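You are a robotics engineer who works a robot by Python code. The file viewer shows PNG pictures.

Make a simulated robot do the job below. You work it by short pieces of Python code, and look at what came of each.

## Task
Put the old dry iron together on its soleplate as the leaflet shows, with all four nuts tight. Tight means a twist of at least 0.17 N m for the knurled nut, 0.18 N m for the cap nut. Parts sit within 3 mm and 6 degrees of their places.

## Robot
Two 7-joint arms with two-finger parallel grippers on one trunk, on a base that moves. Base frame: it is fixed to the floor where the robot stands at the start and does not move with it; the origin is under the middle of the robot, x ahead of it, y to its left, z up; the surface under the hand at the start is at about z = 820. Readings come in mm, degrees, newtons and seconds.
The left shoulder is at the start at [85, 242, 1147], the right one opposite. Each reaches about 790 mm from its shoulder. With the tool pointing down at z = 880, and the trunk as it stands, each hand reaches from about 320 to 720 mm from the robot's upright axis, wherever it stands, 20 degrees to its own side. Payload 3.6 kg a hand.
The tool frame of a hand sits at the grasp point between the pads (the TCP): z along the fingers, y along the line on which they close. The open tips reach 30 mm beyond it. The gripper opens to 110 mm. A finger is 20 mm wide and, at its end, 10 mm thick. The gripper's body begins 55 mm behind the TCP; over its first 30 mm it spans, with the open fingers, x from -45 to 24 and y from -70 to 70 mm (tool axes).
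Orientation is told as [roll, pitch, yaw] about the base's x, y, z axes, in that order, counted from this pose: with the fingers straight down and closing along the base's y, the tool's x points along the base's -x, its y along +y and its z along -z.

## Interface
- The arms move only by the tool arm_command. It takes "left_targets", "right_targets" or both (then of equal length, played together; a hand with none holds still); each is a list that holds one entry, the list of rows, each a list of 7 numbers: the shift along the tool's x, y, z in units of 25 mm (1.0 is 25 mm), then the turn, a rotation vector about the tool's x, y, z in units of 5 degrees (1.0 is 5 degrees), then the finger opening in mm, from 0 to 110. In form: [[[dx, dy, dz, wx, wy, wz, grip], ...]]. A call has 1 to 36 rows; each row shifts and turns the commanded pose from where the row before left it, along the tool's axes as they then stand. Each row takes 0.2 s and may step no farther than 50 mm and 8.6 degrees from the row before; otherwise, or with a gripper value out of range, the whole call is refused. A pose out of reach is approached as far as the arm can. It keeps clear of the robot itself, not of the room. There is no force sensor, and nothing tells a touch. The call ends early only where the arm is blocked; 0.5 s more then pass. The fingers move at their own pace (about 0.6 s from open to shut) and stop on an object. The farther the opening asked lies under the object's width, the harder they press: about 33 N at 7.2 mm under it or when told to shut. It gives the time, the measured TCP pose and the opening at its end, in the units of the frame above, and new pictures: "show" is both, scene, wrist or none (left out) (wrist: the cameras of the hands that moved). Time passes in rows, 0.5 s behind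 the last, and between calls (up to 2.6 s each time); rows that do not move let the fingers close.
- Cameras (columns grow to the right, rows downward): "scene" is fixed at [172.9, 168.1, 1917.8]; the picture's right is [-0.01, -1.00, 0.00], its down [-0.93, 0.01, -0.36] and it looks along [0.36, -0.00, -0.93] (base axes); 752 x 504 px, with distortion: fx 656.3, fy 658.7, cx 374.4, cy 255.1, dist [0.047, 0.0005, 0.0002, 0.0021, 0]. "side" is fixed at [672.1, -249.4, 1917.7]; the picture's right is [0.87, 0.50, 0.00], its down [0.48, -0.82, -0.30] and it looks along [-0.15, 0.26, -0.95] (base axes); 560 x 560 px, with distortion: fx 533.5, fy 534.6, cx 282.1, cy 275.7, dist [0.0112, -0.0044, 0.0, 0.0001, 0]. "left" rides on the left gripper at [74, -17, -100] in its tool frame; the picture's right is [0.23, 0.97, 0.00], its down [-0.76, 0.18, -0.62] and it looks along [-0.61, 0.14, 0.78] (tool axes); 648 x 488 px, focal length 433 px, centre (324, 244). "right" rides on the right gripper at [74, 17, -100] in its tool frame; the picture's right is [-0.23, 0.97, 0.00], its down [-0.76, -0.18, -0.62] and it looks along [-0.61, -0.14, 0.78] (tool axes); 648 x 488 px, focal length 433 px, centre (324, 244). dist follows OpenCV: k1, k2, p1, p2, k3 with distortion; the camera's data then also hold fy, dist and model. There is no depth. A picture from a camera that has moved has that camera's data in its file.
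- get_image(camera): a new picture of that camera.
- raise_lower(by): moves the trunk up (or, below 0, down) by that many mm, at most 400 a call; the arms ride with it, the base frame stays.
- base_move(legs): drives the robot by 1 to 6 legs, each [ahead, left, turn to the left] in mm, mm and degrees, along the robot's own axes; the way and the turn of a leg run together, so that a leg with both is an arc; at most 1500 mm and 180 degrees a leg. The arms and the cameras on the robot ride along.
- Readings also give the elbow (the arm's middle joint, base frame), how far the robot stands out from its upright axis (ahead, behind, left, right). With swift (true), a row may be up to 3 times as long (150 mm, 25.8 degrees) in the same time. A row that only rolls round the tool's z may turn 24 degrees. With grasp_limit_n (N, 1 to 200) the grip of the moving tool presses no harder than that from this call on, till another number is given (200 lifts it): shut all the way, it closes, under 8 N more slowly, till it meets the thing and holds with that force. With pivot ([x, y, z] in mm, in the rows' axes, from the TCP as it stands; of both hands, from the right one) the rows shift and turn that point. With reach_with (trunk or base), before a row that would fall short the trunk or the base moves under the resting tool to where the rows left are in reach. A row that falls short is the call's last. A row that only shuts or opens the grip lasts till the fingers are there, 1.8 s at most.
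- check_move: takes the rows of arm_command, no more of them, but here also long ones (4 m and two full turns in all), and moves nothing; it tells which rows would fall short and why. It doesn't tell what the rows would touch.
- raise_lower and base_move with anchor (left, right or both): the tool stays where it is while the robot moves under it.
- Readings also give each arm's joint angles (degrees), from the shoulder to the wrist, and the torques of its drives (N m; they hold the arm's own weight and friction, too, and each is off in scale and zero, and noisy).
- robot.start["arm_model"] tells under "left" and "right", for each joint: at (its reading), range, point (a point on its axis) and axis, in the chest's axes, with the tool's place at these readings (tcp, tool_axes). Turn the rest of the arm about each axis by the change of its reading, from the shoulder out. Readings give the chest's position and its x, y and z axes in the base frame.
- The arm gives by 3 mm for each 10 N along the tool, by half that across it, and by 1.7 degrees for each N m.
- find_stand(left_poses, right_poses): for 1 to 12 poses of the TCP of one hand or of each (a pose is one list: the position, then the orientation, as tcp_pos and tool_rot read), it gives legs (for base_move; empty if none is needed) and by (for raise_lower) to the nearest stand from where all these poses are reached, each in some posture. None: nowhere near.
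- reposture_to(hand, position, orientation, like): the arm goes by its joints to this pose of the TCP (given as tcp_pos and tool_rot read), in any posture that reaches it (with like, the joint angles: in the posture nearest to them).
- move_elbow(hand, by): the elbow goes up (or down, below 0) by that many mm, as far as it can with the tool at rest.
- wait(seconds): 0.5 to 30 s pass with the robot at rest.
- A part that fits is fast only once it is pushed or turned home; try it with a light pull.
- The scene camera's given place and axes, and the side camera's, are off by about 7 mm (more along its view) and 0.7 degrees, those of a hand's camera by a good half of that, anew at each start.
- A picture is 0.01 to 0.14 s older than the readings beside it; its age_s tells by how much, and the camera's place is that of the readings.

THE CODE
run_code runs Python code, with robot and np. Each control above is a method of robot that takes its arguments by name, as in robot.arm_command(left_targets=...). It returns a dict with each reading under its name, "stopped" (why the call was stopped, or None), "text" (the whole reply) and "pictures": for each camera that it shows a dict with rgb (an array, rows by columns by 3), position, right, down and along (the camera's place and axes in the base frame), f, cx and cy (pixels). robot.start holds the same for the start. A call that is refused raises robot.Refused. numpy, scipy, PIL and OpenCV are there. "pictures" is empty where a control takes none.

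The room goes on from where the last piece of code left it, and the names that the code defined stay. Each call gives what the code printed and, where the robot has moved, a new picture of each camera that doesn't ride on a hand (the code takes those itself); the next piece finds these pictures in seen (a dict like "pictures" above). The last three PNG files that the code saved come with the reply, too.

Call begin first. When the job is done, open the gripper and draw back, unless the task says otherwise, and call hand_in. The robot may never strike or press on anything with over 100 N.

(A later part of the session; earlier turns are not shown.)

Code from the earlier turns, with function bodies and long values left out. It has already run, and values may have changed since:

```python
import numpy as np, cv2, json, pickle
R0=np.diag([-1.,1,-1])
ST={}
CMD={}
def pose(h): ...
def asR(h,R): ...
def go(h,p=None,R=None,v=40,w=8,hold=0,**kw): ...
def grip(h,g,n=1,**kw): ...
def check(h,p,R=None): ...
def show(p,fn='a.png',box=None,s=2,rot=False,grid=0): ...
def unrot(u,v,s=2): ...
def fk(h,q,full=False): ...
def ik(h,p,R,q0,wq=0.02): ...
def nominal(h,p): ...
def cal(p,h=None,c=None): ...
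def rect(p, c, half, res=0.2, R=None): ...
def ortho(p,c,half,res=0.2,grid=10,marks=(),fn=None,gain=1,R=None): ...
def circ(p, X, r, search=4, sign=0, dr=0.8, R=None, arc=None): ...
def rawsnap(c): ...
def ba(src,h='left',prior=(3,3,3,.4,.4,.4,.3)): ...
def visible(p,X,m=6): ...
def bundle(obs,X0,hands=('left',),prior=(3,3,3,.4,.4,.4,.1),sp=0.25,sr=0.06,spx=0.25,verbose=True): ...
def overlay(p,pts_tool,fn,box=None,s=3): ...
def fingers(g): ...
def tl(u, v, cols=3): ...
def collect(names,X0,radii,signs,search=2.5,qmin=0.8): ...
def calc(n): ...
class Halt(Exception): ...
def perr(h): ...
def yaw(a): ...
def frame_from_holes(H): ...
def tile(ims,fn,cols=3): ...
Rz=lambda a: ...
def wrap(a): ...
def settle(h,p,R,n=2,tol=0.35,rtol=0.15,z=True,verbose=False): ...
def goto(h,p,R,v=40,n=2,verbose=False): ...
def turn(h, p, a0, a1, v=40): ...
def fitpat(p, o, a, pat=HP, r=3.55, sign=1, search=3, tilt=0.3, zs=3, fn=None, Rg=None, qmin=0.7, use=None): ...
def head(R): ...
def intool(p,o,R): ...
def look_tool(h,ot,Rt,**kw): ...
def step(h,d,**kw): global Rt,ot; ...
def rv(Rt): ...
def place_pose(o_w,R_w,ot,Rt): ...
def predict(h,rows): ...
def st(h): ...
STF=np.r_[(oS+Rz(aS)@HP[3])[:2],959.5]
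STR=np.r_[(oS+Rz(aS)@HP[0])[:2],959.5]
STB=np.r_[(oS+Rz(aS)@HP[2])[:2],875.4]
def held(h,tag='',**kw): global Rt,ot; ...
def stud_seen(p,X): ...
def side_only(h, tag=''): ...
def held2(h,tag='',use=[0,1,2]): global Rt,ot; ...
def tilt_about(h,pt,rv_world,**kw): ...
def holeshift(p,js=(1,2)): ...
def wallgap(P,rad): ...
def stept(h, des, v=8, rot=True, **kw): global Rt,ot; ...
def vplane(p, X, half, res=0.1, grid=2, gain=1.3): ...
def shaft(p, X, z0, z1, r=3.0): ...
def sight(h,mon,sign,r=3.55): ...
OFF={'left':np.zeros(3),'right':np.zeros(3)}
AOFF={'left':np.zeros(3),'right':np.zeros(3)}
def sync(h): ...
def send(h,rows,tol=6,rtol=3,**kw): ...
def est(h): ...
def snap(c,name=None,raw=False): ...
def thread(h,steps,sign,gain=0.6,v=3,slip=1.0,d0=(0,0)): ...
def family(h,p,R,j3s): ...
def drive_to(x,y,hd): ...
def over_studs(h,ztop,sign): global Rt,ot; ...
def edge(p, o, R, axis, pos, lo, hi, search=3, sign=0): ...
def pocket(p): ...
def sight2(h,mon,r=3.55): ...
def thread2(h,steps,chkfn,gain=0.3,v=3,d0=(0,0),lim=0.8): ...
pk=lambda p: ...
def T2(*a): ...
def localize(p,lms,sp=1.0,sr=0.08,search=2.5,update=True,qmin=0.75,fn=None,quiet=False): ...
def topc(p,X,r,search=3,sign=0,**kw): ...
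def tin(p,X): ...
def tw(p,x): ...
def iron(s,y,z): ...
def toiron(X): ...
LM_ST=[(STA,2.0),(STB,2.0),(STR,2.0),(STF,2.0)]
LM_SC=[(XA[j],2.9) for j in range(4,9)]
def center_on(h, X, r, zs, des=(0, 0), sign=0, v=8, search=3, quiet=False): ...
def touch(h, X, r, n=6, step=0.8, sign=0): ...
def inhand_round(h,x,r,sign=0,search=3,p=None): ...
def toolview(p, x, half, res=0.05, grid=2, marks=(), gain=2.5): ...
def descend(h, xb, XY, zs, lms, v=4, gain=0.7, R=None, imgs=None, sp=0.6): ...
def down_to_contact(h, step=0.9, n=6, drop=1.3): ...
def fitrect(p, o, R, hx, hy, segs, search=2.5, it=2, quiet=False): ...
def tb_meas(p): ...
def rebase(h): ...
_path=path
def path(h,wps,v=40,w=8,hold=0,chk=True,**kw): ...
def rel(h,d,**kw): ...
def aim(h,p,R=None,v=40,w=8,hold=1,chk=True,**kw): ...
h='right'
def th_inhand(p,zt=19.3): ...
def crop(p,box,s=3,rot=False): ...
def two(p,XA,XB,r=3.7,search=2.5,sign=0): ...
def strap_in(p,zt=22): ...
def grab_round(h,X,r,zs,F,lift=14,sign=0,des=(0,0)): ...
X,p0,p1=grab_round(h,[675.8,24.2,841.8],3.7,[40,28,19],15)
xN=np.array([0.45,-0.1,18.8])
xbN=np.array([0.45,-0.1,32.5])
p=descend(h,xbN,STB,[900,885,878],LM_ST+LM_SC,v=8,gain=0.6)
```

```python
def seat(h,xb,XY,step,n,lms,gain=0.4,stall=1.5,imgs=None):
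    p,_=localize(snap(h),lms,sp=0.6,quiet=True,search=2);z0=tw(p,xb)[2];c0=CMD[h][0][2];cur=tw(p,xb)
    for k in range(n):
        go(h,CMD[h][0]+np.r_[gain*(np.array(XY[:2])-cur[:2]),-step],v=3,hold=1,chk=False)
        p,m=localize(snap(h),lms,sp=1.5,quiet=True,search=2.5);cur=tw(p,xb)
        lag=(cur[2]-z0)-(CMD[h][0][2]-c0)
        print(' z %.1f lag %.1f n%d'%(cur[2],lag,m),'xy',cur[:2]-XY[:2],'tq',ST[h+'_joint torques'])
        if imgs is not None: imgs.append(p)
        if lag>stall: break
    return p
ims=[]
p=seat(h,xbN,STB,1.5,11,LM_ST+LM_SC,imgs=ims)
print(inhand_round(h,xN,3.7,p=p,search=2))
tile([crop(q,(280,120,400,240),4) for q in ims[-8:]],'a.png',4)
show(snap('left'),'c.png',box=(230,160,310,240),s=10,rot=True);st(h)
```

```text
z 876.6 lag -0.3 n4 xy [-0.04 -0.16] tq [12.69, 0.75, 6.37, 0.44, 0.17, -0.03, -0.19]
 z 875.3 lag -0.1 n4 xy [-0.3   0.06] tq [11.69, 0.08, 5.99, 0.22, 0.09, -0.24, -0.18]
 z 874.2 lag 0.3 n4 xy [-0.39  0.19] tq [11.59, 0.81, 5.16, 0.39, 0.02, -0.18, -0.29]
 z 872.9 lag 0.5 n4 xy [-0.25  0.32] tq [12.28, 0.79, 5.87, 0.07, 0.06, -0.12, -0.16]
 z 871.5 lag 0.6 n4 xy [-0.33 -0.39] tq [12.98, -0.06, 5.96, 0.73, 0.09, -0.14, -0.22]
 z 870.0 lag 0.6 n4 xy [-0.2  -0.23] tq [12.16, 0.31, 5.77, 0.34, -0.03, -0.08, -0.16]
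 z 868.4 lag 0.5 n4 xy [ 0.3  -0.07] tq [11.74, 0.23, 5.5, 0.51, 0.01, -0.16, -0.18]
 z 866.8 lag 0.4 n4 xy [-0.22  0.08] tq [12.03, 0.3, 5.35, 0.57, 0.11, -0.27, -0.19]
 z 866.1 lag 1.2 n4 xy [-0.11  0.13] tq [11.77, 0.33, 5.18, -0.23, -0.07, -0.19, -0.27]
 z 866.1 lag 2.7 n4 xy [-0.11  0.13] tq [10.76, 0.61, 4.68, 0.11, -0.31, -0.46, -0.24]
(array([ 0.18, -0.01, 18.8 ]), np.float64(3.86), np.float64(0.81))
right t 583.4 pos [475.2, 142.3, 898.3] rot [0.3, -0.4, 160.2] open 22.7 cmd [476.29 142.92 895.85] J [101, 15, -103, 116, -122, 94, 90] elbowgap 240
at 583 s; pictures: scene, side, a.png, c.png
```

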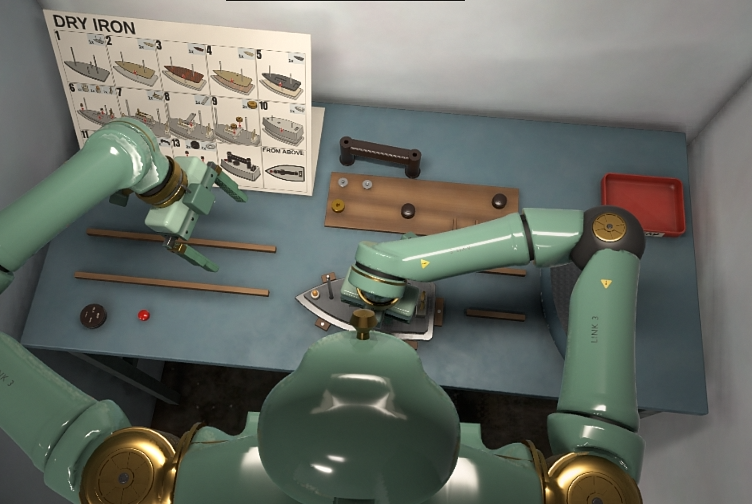

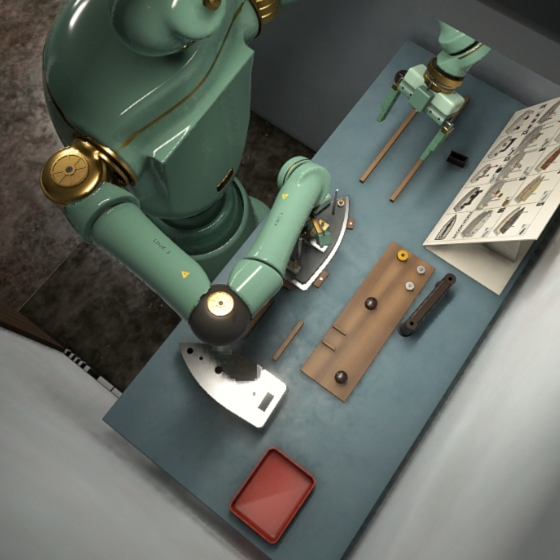

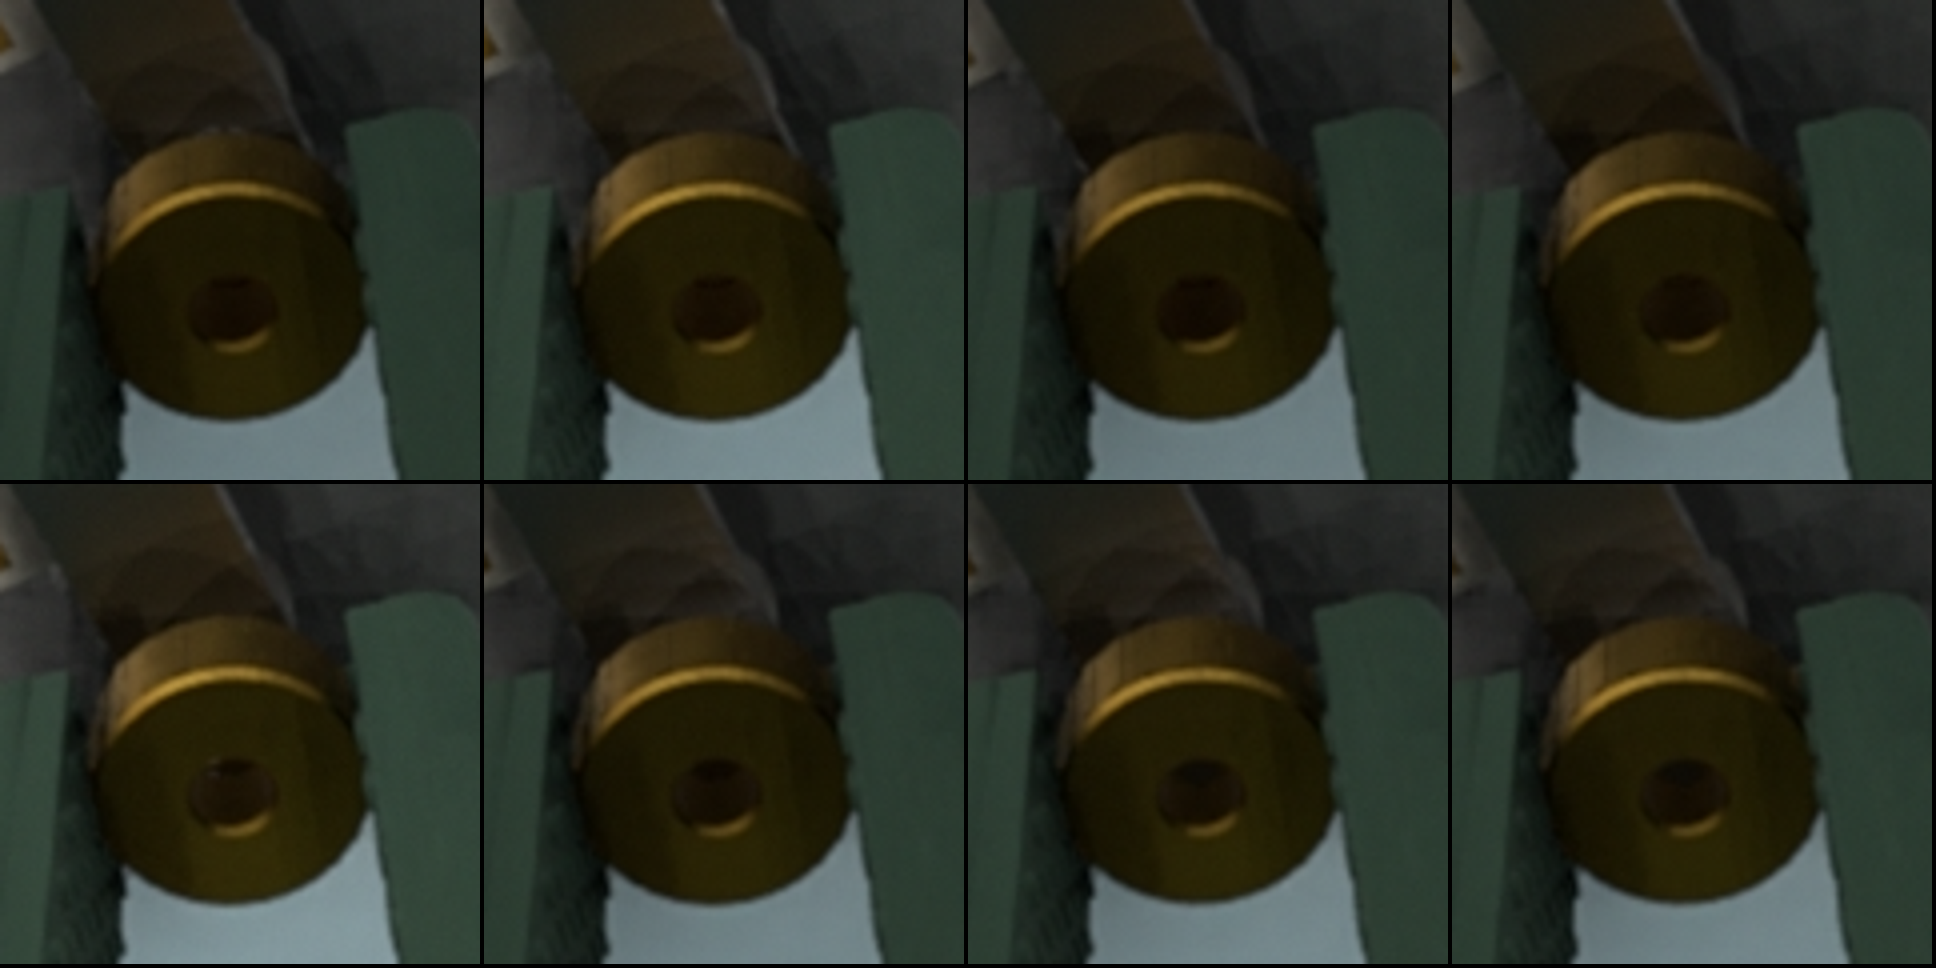

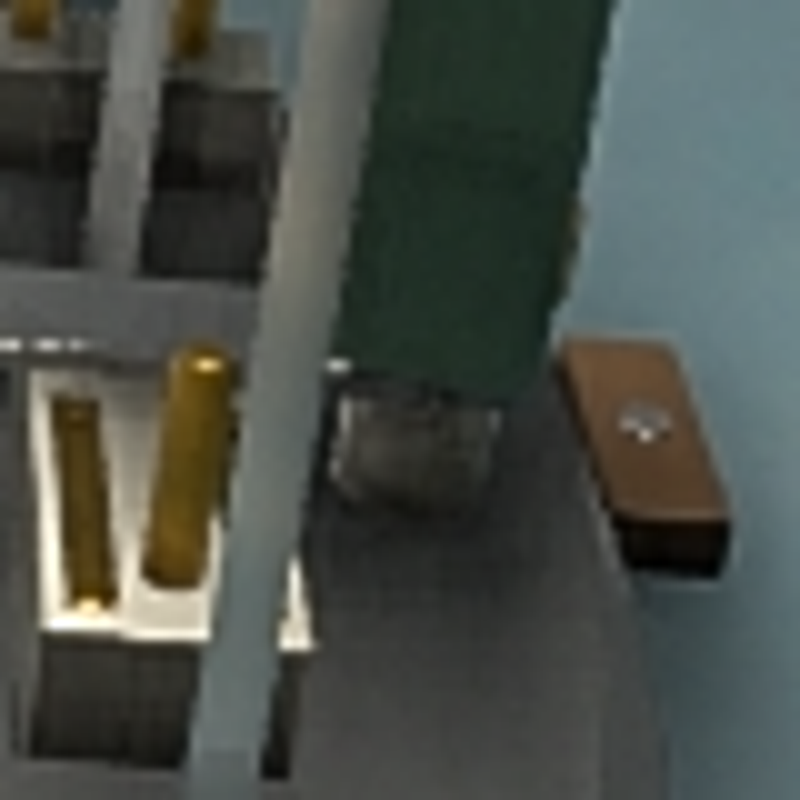

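```python
def tq7(h): return ST[h+'_joint torques'][6]
def stroke(h,da,n,XY,lms,xb,dz=0.0,imgs=None,gain=0.4,w=6,stop=None,loc=True):
    log=[]
    for k in range(n):
        pc,Rc=CMD[h]
        d=np.zeros(2)
        if log and loc: d=-gain*log[-1][2]
        go(h,pc+np.r_[d,dz/n],Rz(da/n)@Rc,v=5,w=w,hold=0,chk=False)
        p=snap(h);m=0
        if loc: p,m=localize(p,lms,sp=1.0,quiet=True,search=2.5)
        cur=tw(p,xb);ya=head(p['tcp'][1]@R0.T);yc=head(CMD[h][1]@R0.T)
        log.append((yc,cur[2],cur[:2]-XY[:2],tq7(h),wrap(ya-yc)))
        print(' yaw %.1f lag %.2f z %.1f (cmd-z %.1f) n%d'%(yc,wrap(ya-yc),cur[2],CMD[h][0][2]-p['tcp'][0][2],m),'xy',cur[:2]-XY[:2],'J7 %.0f tq7 %.2f'%(ST[h+'_joint angles'][6] if h+'_joint angles' in ST else 0,tq7(h)),'open %.1f'%ST.get(h+'_gripper_open',0))
        if imgs is not None: imgs.append(p)
        if stop is not None and tq7(h)>stop: break
    return log
print([k for k in ST.keys()])
go(h,CMD[h][0]+[0,0,0.5],v=3,hold=0,chk=False)
ims=[p]
L1=stroke(h,-75,5,STB,LM_ST+LM_SC,xbN,dz=-0.4,imgs=ims)
tile([crop(q,(280,120,400,240),4) for q in ims],'a.png',3)
show(snap('left'),'c.png',box=(230,160,310,240),s=10,rot=True);st(h)
```

```text
['stopped', 't', 'left_tcp_pos', 'left_tool_rot', 'left_opening', 'left_joint angles', 'left_joint torques', 'left_elbow', 'right_tcp_pos', 'right_tool_rot', 'right_opening', 'right_joint angles', 'right_joint torques', 'right_elbow', 'trunk travel left (down, up)', 'robot x, y, heading', 'stands out', 'chest position', 'chest axes', 'arm_model', "left joints allow a turn about the tool's z of", 'left hand out of reach, approached as far as the arm can', 'bad', "right joints allow a turn about the tool's z of", 'stopped in row 3 (right hand)', 'stopped in row 2 (right hand)', 'right hand out of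 reach, approached as far as the arm can']
 yaw 145.0 lag 0.46 z 866.1 (cmd-z -2.3) n5 xy [-0.06  0.24] J7 104 tq7 -0.13 open 0.0
 yaw 130.0 lag 0.13 z 865.8 (cmd-z -2.2) n3 xy [-0.02  0.28] J7 118 tq7 -0.17 open 0.0
 yaw 115.0 lag 0.41 z 865.8 (cmd-z -2.1) n4 xy [0.03 0.36] J7 131 tq7 -0.19 open 0.0
 yaw 100.0 lag 0.34 z 865.7 (cmd-z -2.2) n4 xy [0.07 0.41] J7 145 tq7 -0.28 open 0.0
 yaw 85.0 lag 0.24 z 865.5 (cmd-z -2.0) n3 xy [0.36 0.39] J7 159 tq7 -0.12 open 0.0
right t 588.8 pos [475.4, 142.3, 898.0] rot [-0.1, -0.5, 85.0] open 22.2 cmd [476.29 142.4  895.95] J [93, 16, -94, 117, -134, 106, 159] elbowgap 233
at 589 s; pictures: scene, side, a.png, c.png
```

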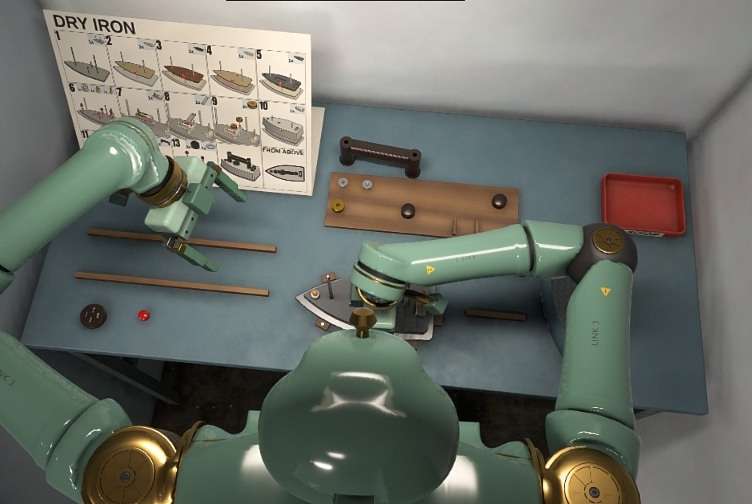

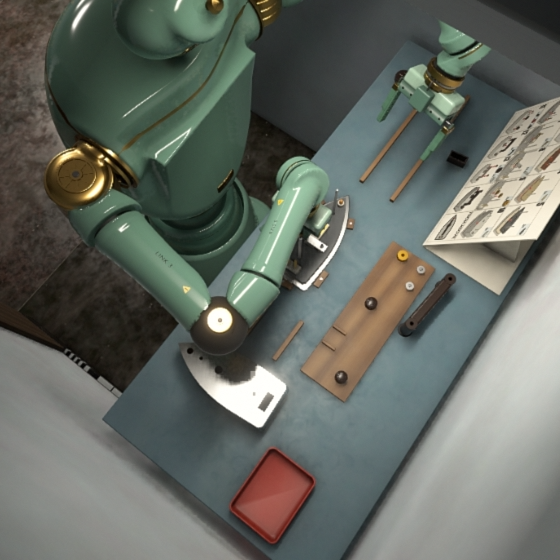

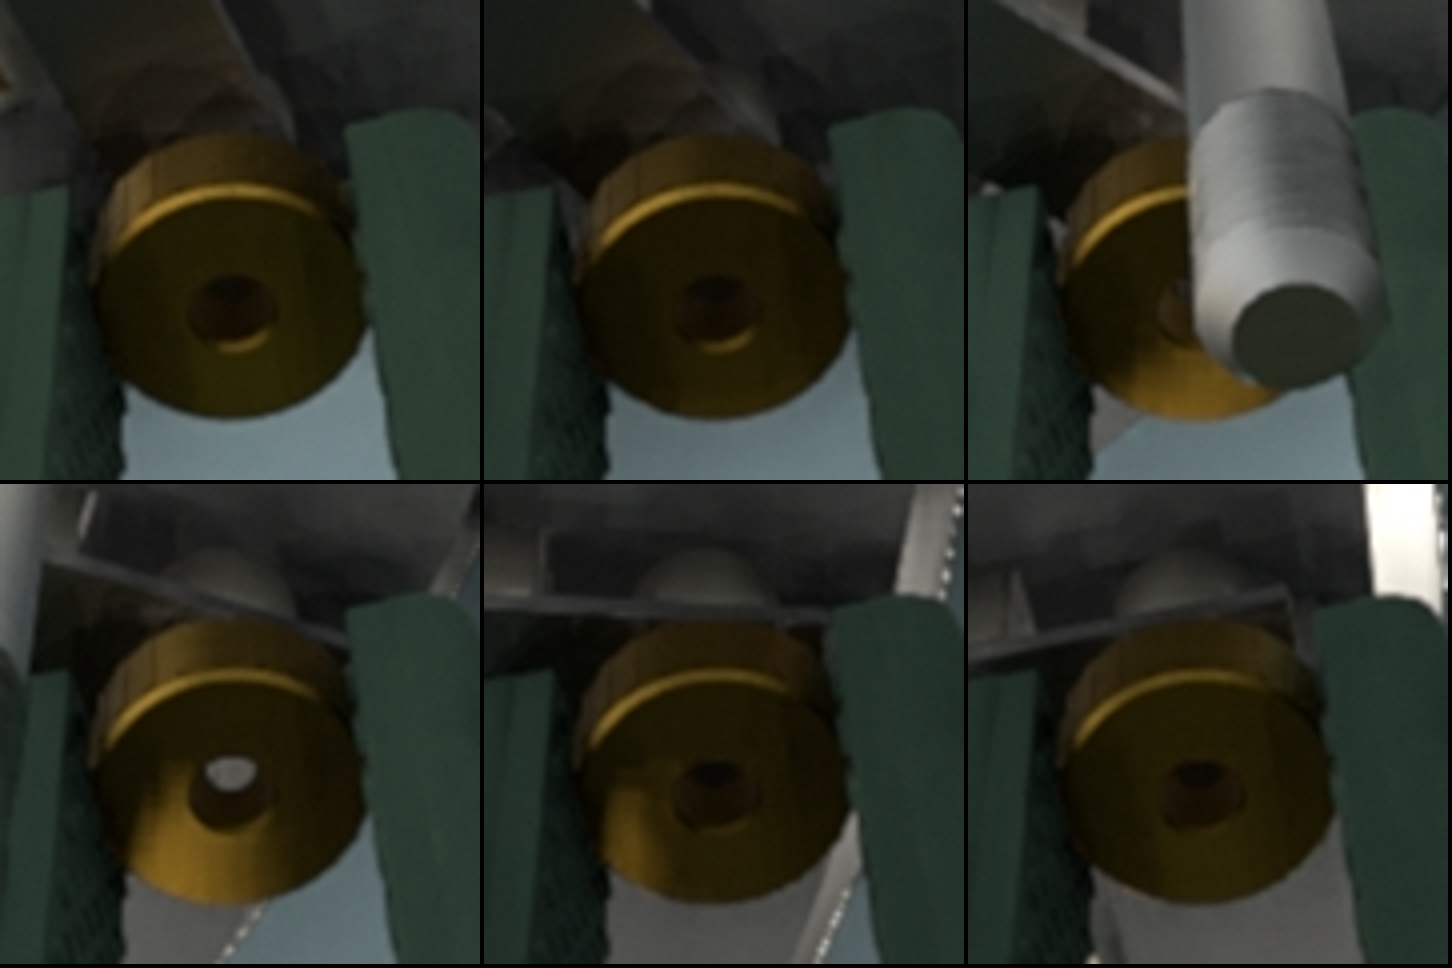

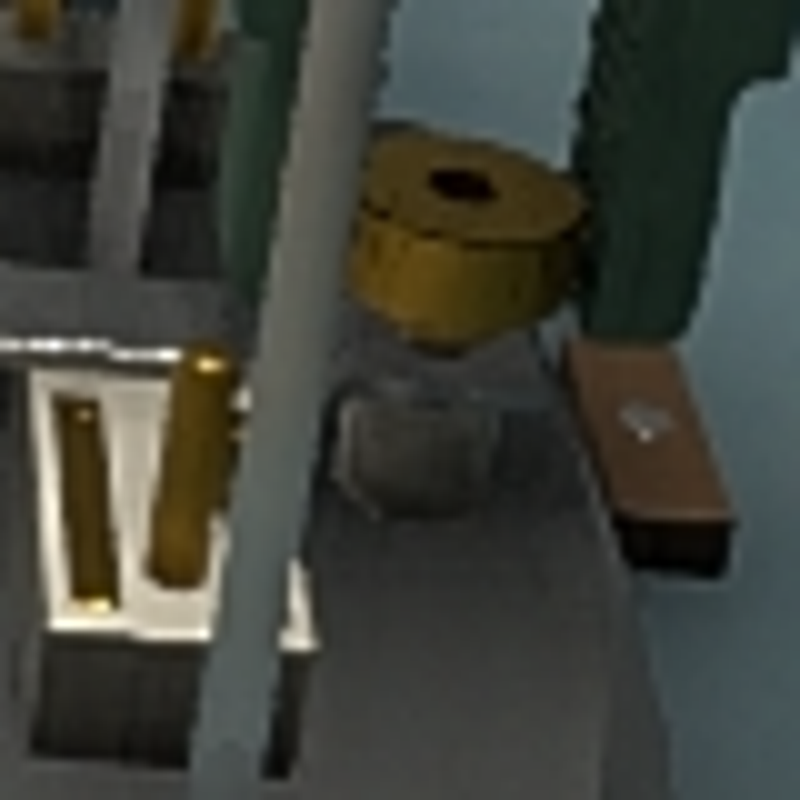

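```python
def regrip(h,ya,XY,lms,ztcp,F,op=33,xc=(0,0)):
    # ease off, open, turn back, centre on the stud, close
    p,m=localize(snap(h),lms,sp=1.0,quiet=True,search=2.5)
    t=p['tcp'][0];lag=CMD[h][0][2]-t[2]
    if lag<-0.8: go(h,CMD[h][0]+[0,0,-lag-0.3],v=4,hold=0,chk=False)
    grip(h,op,1)
    go(h,CMD[h][0],Rz(wrap(ya-head(CMD[h][1]@R0.T)))@CMD[h][1],w=8,hold=0,chk=False)
    for k in range(2):
        p,m=localize(snap(h),lms,sp=1.0,quiet=True,search=2.5)
        cur=tw(p,np.r_[xc,24]);d=np.r_[np.array(XY[:2])-cur[:2],ztcp-p['tcp'][0][2]]
        if np.abs(d[:2]).max()<0.35 and abs(d[2])<0.6: break
        go(h,CMD[h][0]+0.7*d,v=3,hold=0,chk=False)
    grip(h,0,1,grasp_limit_n=F)
    p,m=localize(snap(h),lms,sp=1.0,quiet=True,search=2.5)
    print('regrip tcp',p['tcp'][0],'off',tw(p,np.r_[xc,24])[:2]-XY[:2],'open',ST[h+'_opening'],'tq7',tq7(h))
    return p
LM=LM_ST+LM_SC;xb0=np.array([0,0,32.5])
zt=898.0;ims=[]
for c in range(3):
    p=regrip(h,165,STB,LM,zt,15);ims.append(p)
    print('  nut top in tool',inhand_round(h,xN,3.7,p=p,search=2))
    L=stroke(h,-84,6,STB,LM,xb0,dz=-0.9,stop=0.05)
    ims.append(snap(h));zt-=0.65
    if L[-1][3]>0.05: break
tile([crop(q,(280,120,400,240),4) for q in ims],'a.png',4)
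show(snap('left'),'c.png',box=(230,160,310,240),s=10,rot=True);st(h)
```

```text
regrip tcp [475.1  142.75 897.44] off [-0.68  0.19] open 22.8 tq7 -0.2
  nut top in tool (array([-0.22, -0.15, 18.8 ]), np.float64(3.85), np.float64(0.71))
 yaw 151.0 lag 0.26 z 864.9 (cmd-z -0.5) n3 xy [-0.71  0.48] J7 99 tq7 -0.16 open 0.0
 yaw 137.0 lag -0.03 z 864.8 (cmd-z -0.6) n4 xy [-0.49  0.62] J7 112 tq7 -0.18 open 0.0
 yaw 123.0 lag 0.27 z 864.6 (cmd-z -0.6) n4 xy [-0.43  0.83] J7 124 tq7 -0.05 open 0.0
 yaw 109.0 lag 0.01 z 864.7 (cmd-z -0.8) n5 xy [-0.15  0.81] J7 137 tq7 -0.20 open 0.0
 yaw 95.0 lag 0.11 z 864.8 (cmd-z -1.0) n4 xy [0.18 0.51] J7 150 tq7 -0.14 open 0.0
 yaw 81.0 lag 0.07 z 865.1 (cmd-z -1.4) n3 xy [ 0.05 -0.  ] J7 162 tq7 -0.14 open 0.0
regrip tcp [475.87 142.69 897.89] off [0.1  0.04] open 22.4 tq7 -0.21
  nut top in tool (array([-0.64, -0.1 , 18.8 ]), np.float64(3.86), np.float64(0.81))
 yaw 151.0 lag 0.03 z 865.5 (cmd-z -2.1) n3 xy [0.04 0.21] J7 99 tq7 -0.18 open 0.0
 yaw 137.0 lag 0.09 z 865.4 (cmd-z -2.1) n4 xy [0.13 0.01] J7 112 tq7 -0.18 open 0.0
 yaw 123.0 lag 0.22 z 865.1 (cmd-z -2.0) n5 xy [0.04 0.09] J7 125 tq7 -0.16 open 0.0
 yaw 109.0 lag 0.09 z 865.2 (cmd-z -2.2) n6 xy [0.11 0.09] J7 138 tq7 -0.15 open 0.0
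 yaw 95.0 lag -0.01 z 865.1 (cmd-z -2.3) n3 xy [0.25 0.19] J7 150 tq7 -0.24 open 0.0
 yaw 81.0 lag -0.07 z 865.2 (cmd-z -2.5) n3 xy [ 0.01 -0.07] J7 163 tq7 -0.17 open 0.0
regrip tcp [476.11 142.56 897.28] off [ 0.47 -0.06] open 22.5 tq7 -0.23
  nut top in tool (array([-1.33, -0.13, 18.8 ]), np.float64(3.87), np.float64(0.83))
 yaw 151.0 lag 0.15 z 864.7 (cmd-z -2.8) n3 xy [0.46 0.08] J7 99 tq7 -0.21 open 0.0
 yaw 137.0 lag 0.21 z 864.5 (cmd-z -2.9) n3 xy [ 0.32 -0.17] J7 112 tq7 -0.16 open 0.0
 yaw 123.0 lag -0.03 z 864.2 (cmd-z -2.6) n3 xy [ 0.24 -0.17] J7 125 tq7 -0.24 open 0.0
 yaw 109.0 lag -0.09 z 864.3 (cmd-z -2.9) n4 xy [ 0.18 -0.05] J7 138 tq7 -0.19 open 0.0
 yaw 95.0 lag 0.14 z 864.2 (cmd-z -3.0) n4 xy [ 0.26 -0.02] J7 150 tq7 -0.24 open 0.0
 yaw 81.0 lag -0.05 z 864.2 (cmd-z -3.1) n3 xy [ 0.05 -0.14] J7 162 tq7 -0.18 open 0.0
right t 623.6 pos [475.6, 141.4, 896.9] rot [-0.2, -0.4, 80.8] open 22.3 cmd [475.83 142.58 893.57] J [91, 16, -93, 117, -135, 108, 162] elbowgap 234
at 624 s; pictures: scene, side, a.png, c.png
```

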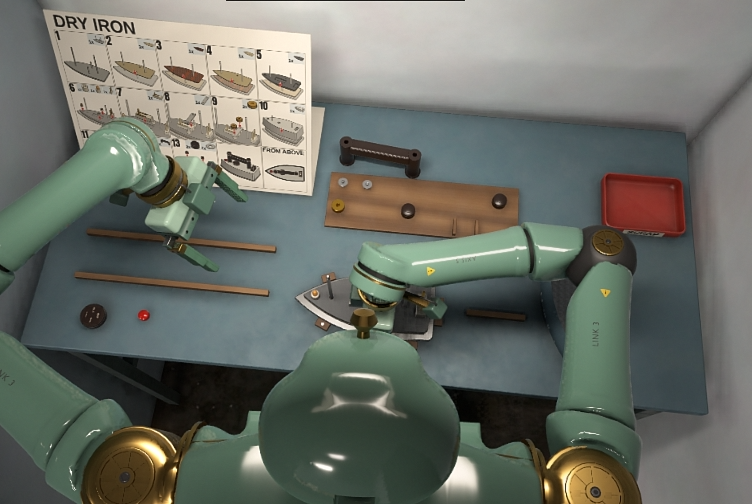

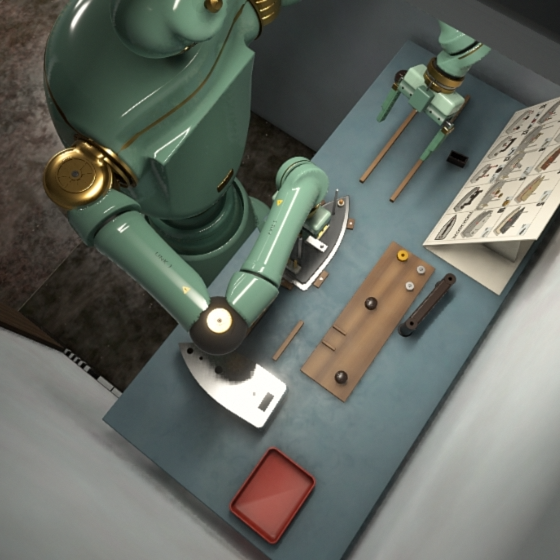

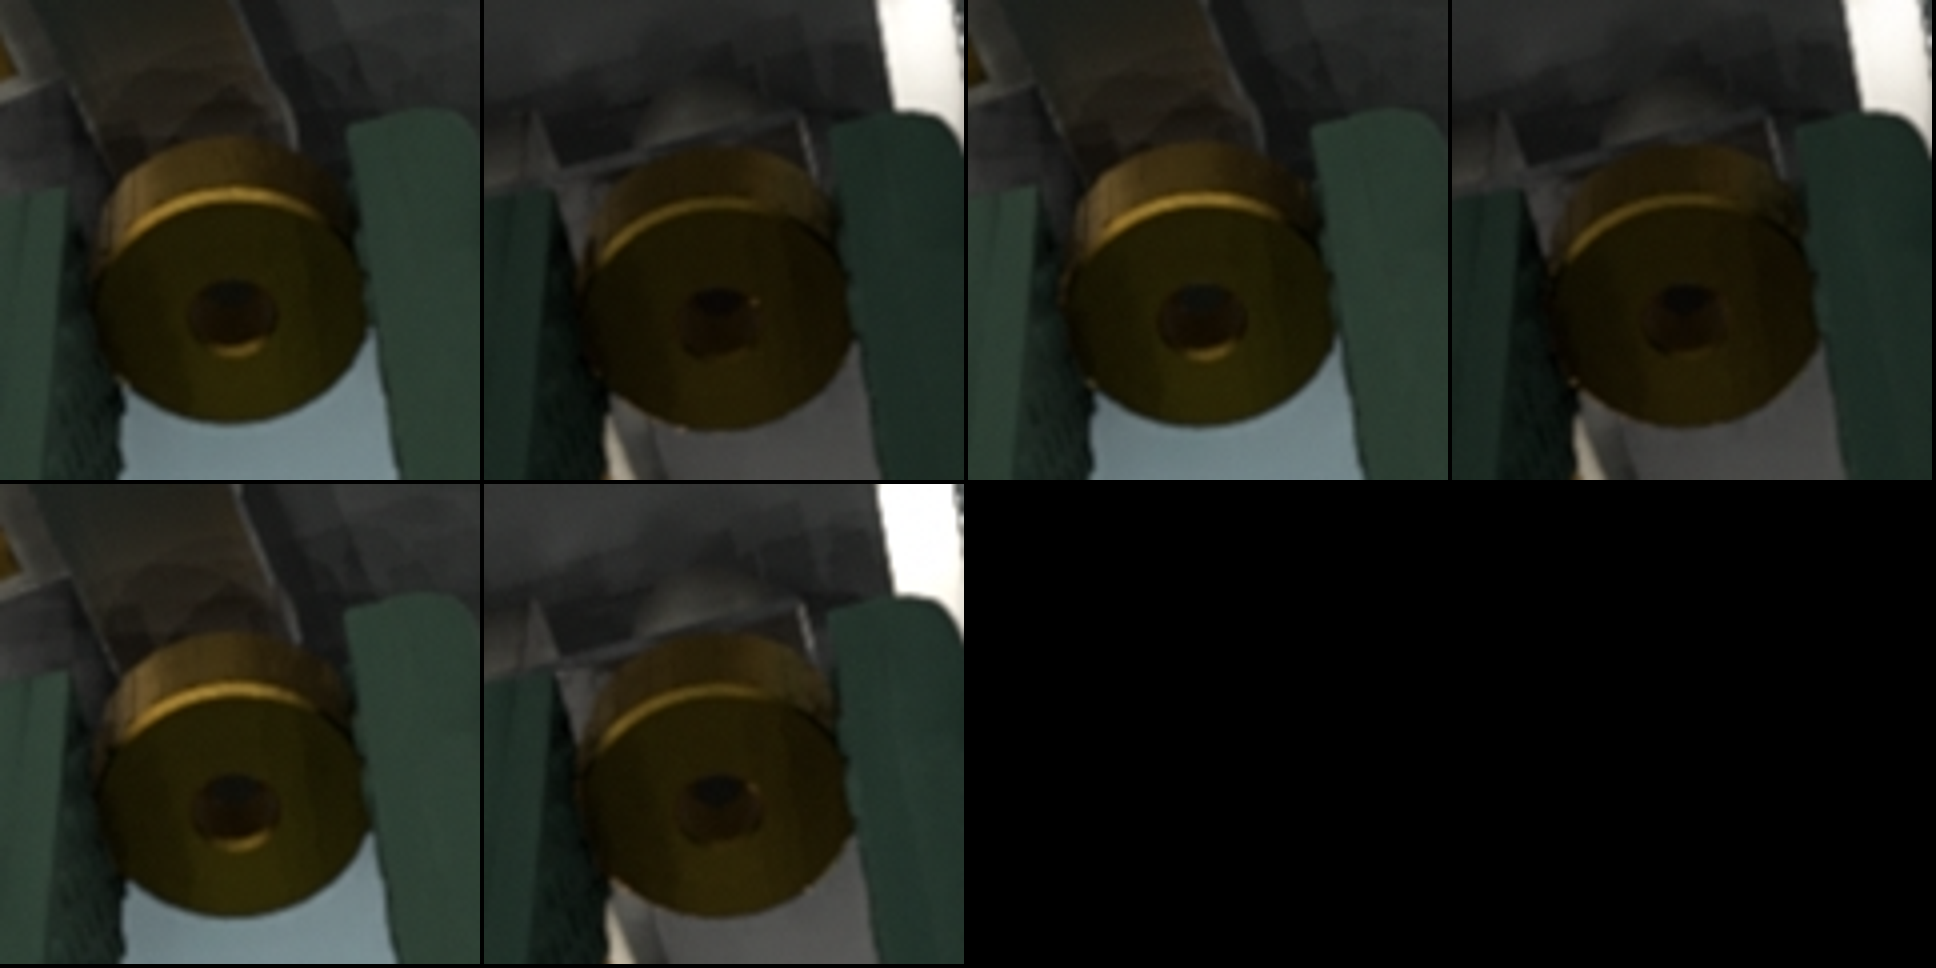

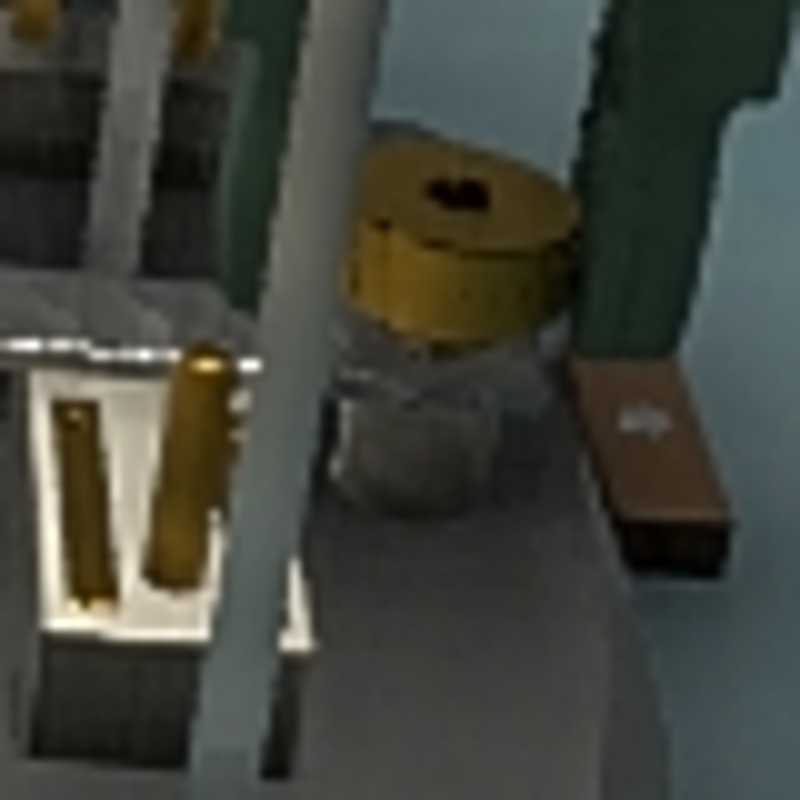

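```python
import io,contextlib
def quiet(f,*a,**k):
    with contextlib.redirect_stdout(io.StringIO()): return f(*a,**k)
def cycles(h,N,ya,da,XY,zt,F,dzs=0.3,ns=4,lim=0.02,xb=xb0,lms=None,op=33,viewer='left'):
    lms=lms or LM;out=[]
    for c in range(N):
        p=quiet(regrip,h,ya,XY,lms,zt,F,op)
        z0=p['tcp'][0][2]
        L=quiet(stroke,h,da,ns,XY,lms,xb,dz=-dzs,stop=lim)
        print('c%d tcpz %.1f->%.1f'%(c,z0,L[-1][1]+xb[2]),'tq7',[l[3] for l in L],'lag',np.round([l[4] for l in L],2),'xy',L[-1][2],'J1',ST[h+'_joint torques'][0],'open',ST[h+'_opening'])
        out.append((p,snap(h),snap(viewer)));zt-=dzs
        if L[-1][3]>lim: print('TORQUE');break
    return out,zt
rebase(h) if 0 else None
out,zt=cycles(h,4,165,-84,STB,897.2,15)
tile([crop(o[0],(280,120,400,240),4) for o in out]+[crop(o[2],(240,190,288,238),10,True) for o in out],'a.png',4);st(h)
```

```text
c0 tcpz 897.2->896.8 tq7 [-0.15, -0.17, -0.25, -0.22] lag [0.12 0.22 0.16 0.37] xy [0.05 0.08] J1 11.96 open 22.7
c1 tcpz 896.9->896.6 tq7 [-0.13, -0.17, -0.17, -0.23] lag [ 0.14  0.1  -0.17  0.14] xy [ 0.19 -0.24] J1 12.34 open 22.9
c2 tcpz 896.8->896.9 tq7 [-0.22, -0.18, -0.19, -0.25] lag [0.51 0.19 0.12 0.07] xy [0.12 0.29] J1 13.15 open 22.2
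c3 tcpz 896.3->896.3 tq7 [-0.22, -0.15, -0.18, -0.19] lag [ 0.02  0.24 -0.02  0.17] xy [0.09 0.19] J1 12.72 open 22.3
right t 664.6 pos [475.6, 142.8, 896.5] rot [-0.2, -0.6, 81.2] open 22.3 cmd [474.8  141.66 893.67] J [92, 16, -94, 117, -134, 107, 163] elbowgap 234
at 665 s; pictures: scene, side, a.png
```

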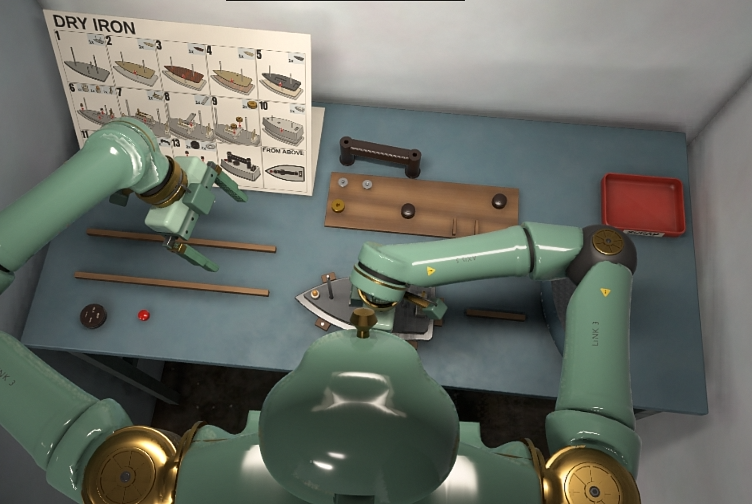

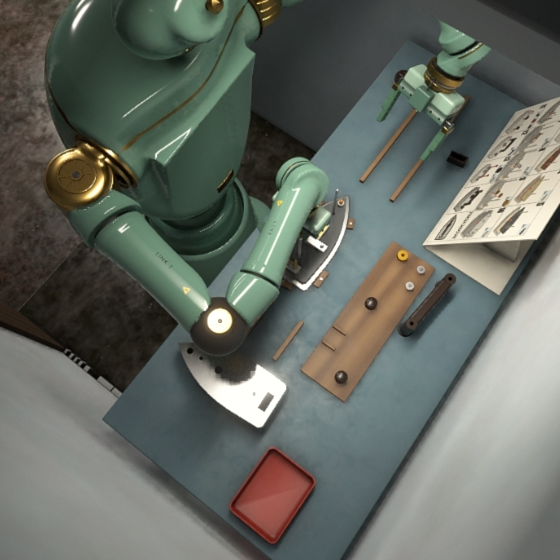

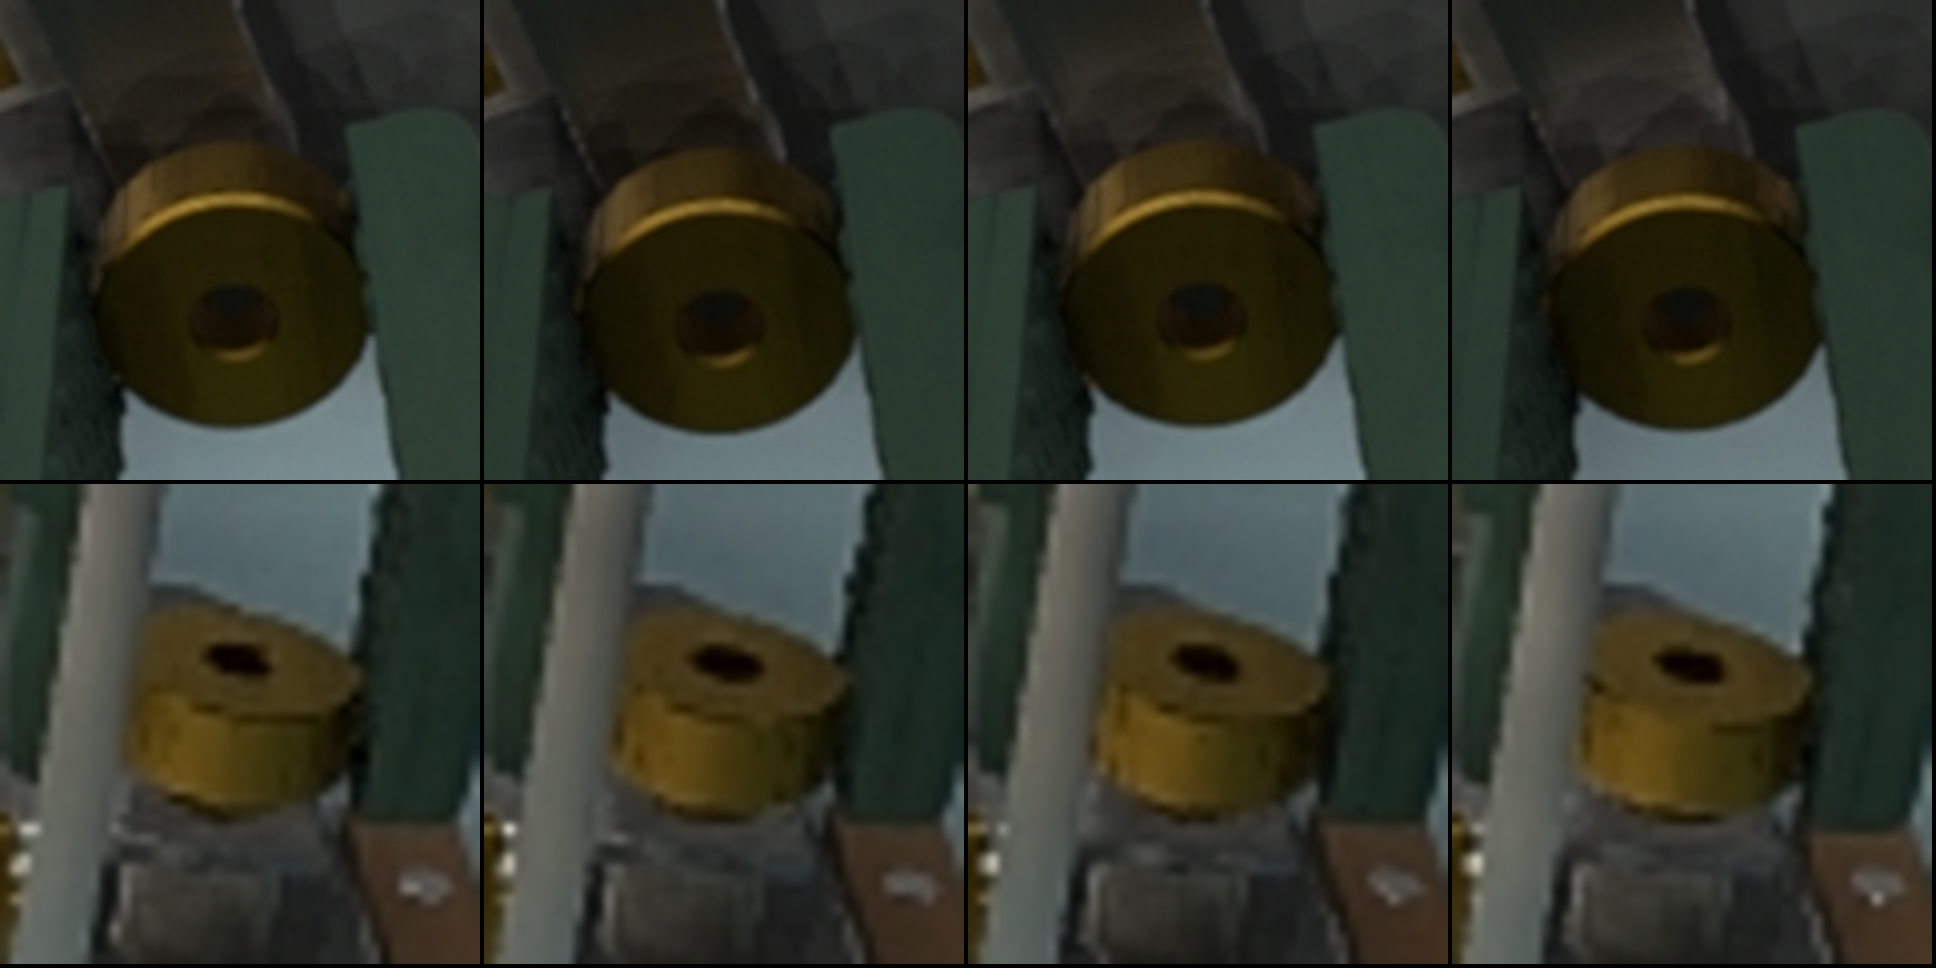

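```python
out,zt=cycles(h,8,165,-84,STB,zt,15,dzs=0.24)
tile([crop(o[0],(280,120,400,240),4) for o in out[-4:]]+[crop(o[2],(240,190,288,238),10,True) for o in out[-4:]],'a.png',min(4,len(out)));st(h)
```

```text
c0 tcpz 897.2->897.0 tq7 [-0.21, -0.24, -0.15, -0.15] lag [ 0.46  0.23 -0.13  0.56] xy [0.24 0.  ] J1 12.4 open 22.6
c1 tcpz 895.8->895.7 tq7 [-0.2, -0.16, -0.19, -0.2] lag [0.13 0.31 0.09 0.3 ] xy [0.17 0.37] J1 13.12 open 23.0
c2 tcpz 895.6->895.7 tq7 [-0.21, -0.24, -0.19, -0.17] lag [0.33 0.41 0.48 0.37] xy [0.19 0.39] J1 13.35 open 22.5
c3 tcpz 895.5->895.4 tq7 [-0.21, -0.19, -0.2, -0.27] lag [0.39 0.47 0.4  0.43] xy [ 0.   -0.11] J1 13.08 open 22.4
c4 tcpz 894.8->894.9 tq7 [-0.17, -0.2, -0.16, -0.15] lag [0.21 0.44 0.5  0.5 ] xy [0.04 0.06] J1 12.46 open 22.5
c5 tcpz 895.4->895.1 tq7 [-0.22, -0.16, -0.18, -0.19] lag [0.24 0.5  0.28 0.49] xy [0.14 0.41] J1 12.78 open 22.8
c6 tcpz 895.0->895.0 tq7 [-0.23, -0.21, -0.15, -0.13] lag [0.34 0.46 0.27 0.64] xy [0.06 0.01] J1 13.26 open 23.1
Traceback (most recent call last):
  File "code115", line 9, in cycles
    L=quiet(stroke,h,da,ns,XY,lms,xb,dz=-dzs,stop=lim)
  File "code115", line 3, in quiet
    with contextlib.redirect_stdout(io.StringIO()): return f(*a,**k)
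                                                           ~^^^^^^^^
  File "code113", line 8, in stroke
    go(h,pc+np.r_[d,dz/n],Rz(da/n)@Rc,v=5,w=w,hold=0,chk=False)
    ~~^^^^^^^^^^^^^^^^^^^^^^^^^^^^^^^^^^^^^^^^^^^^^^^^^^^^^^^^^
  File "code88", line 10, in path
    return _path(h,wps,v,w,hold,chk,**kw)
Halt
at 748 s; pictures: scene, side
```

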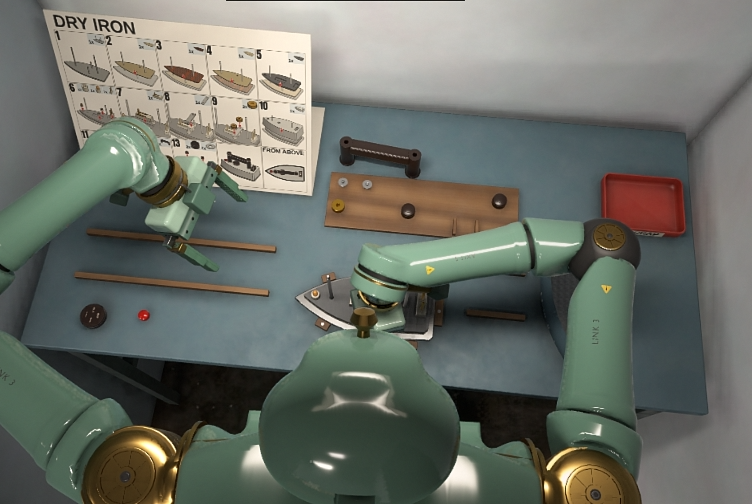

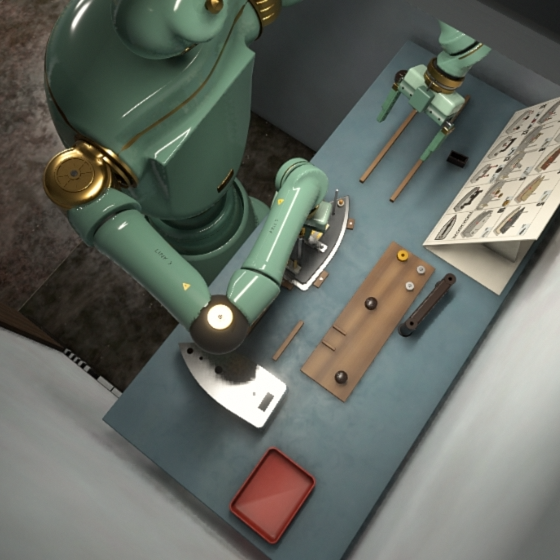

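```python
st(h);print(ST['stopped'],ST['right_joint torques'],OFF[h],AOFF[h],head(CMD[h][1]@R0.T))
p=snap(h);pl=snap('left')
tile([crop(p,(260,100,420,260),5),crop(pl,(230,170,310,250),10,True)],'a.png',2)
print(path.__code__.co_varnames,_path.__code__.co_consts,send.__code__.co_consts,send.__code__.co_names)
```

```text
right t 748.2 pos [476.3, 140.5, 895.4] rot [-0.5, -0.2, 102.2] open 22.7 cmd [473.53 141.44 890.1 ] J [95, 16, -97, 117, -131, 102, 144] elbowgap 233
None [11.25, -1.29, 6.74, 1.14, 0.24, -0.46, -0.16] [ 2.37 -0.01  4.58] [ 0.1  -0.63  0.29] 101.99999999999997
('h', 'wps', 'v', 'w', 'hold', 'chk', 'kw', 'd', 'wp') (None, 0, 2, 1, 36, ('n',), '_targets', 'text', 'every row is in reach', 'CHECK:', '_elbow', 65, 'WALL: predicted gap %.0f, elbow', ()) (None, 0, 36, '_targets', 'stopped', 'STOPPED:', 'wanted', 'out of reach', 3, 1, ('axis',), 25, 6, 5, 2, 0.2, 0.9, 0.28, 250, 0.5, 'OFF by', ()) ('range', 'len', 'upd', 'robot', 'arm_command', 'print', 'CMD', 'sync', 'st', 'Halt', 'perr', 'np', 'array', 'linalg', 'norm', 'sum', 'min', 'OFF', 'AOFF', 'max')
at 748 s; pictures: a.png
```

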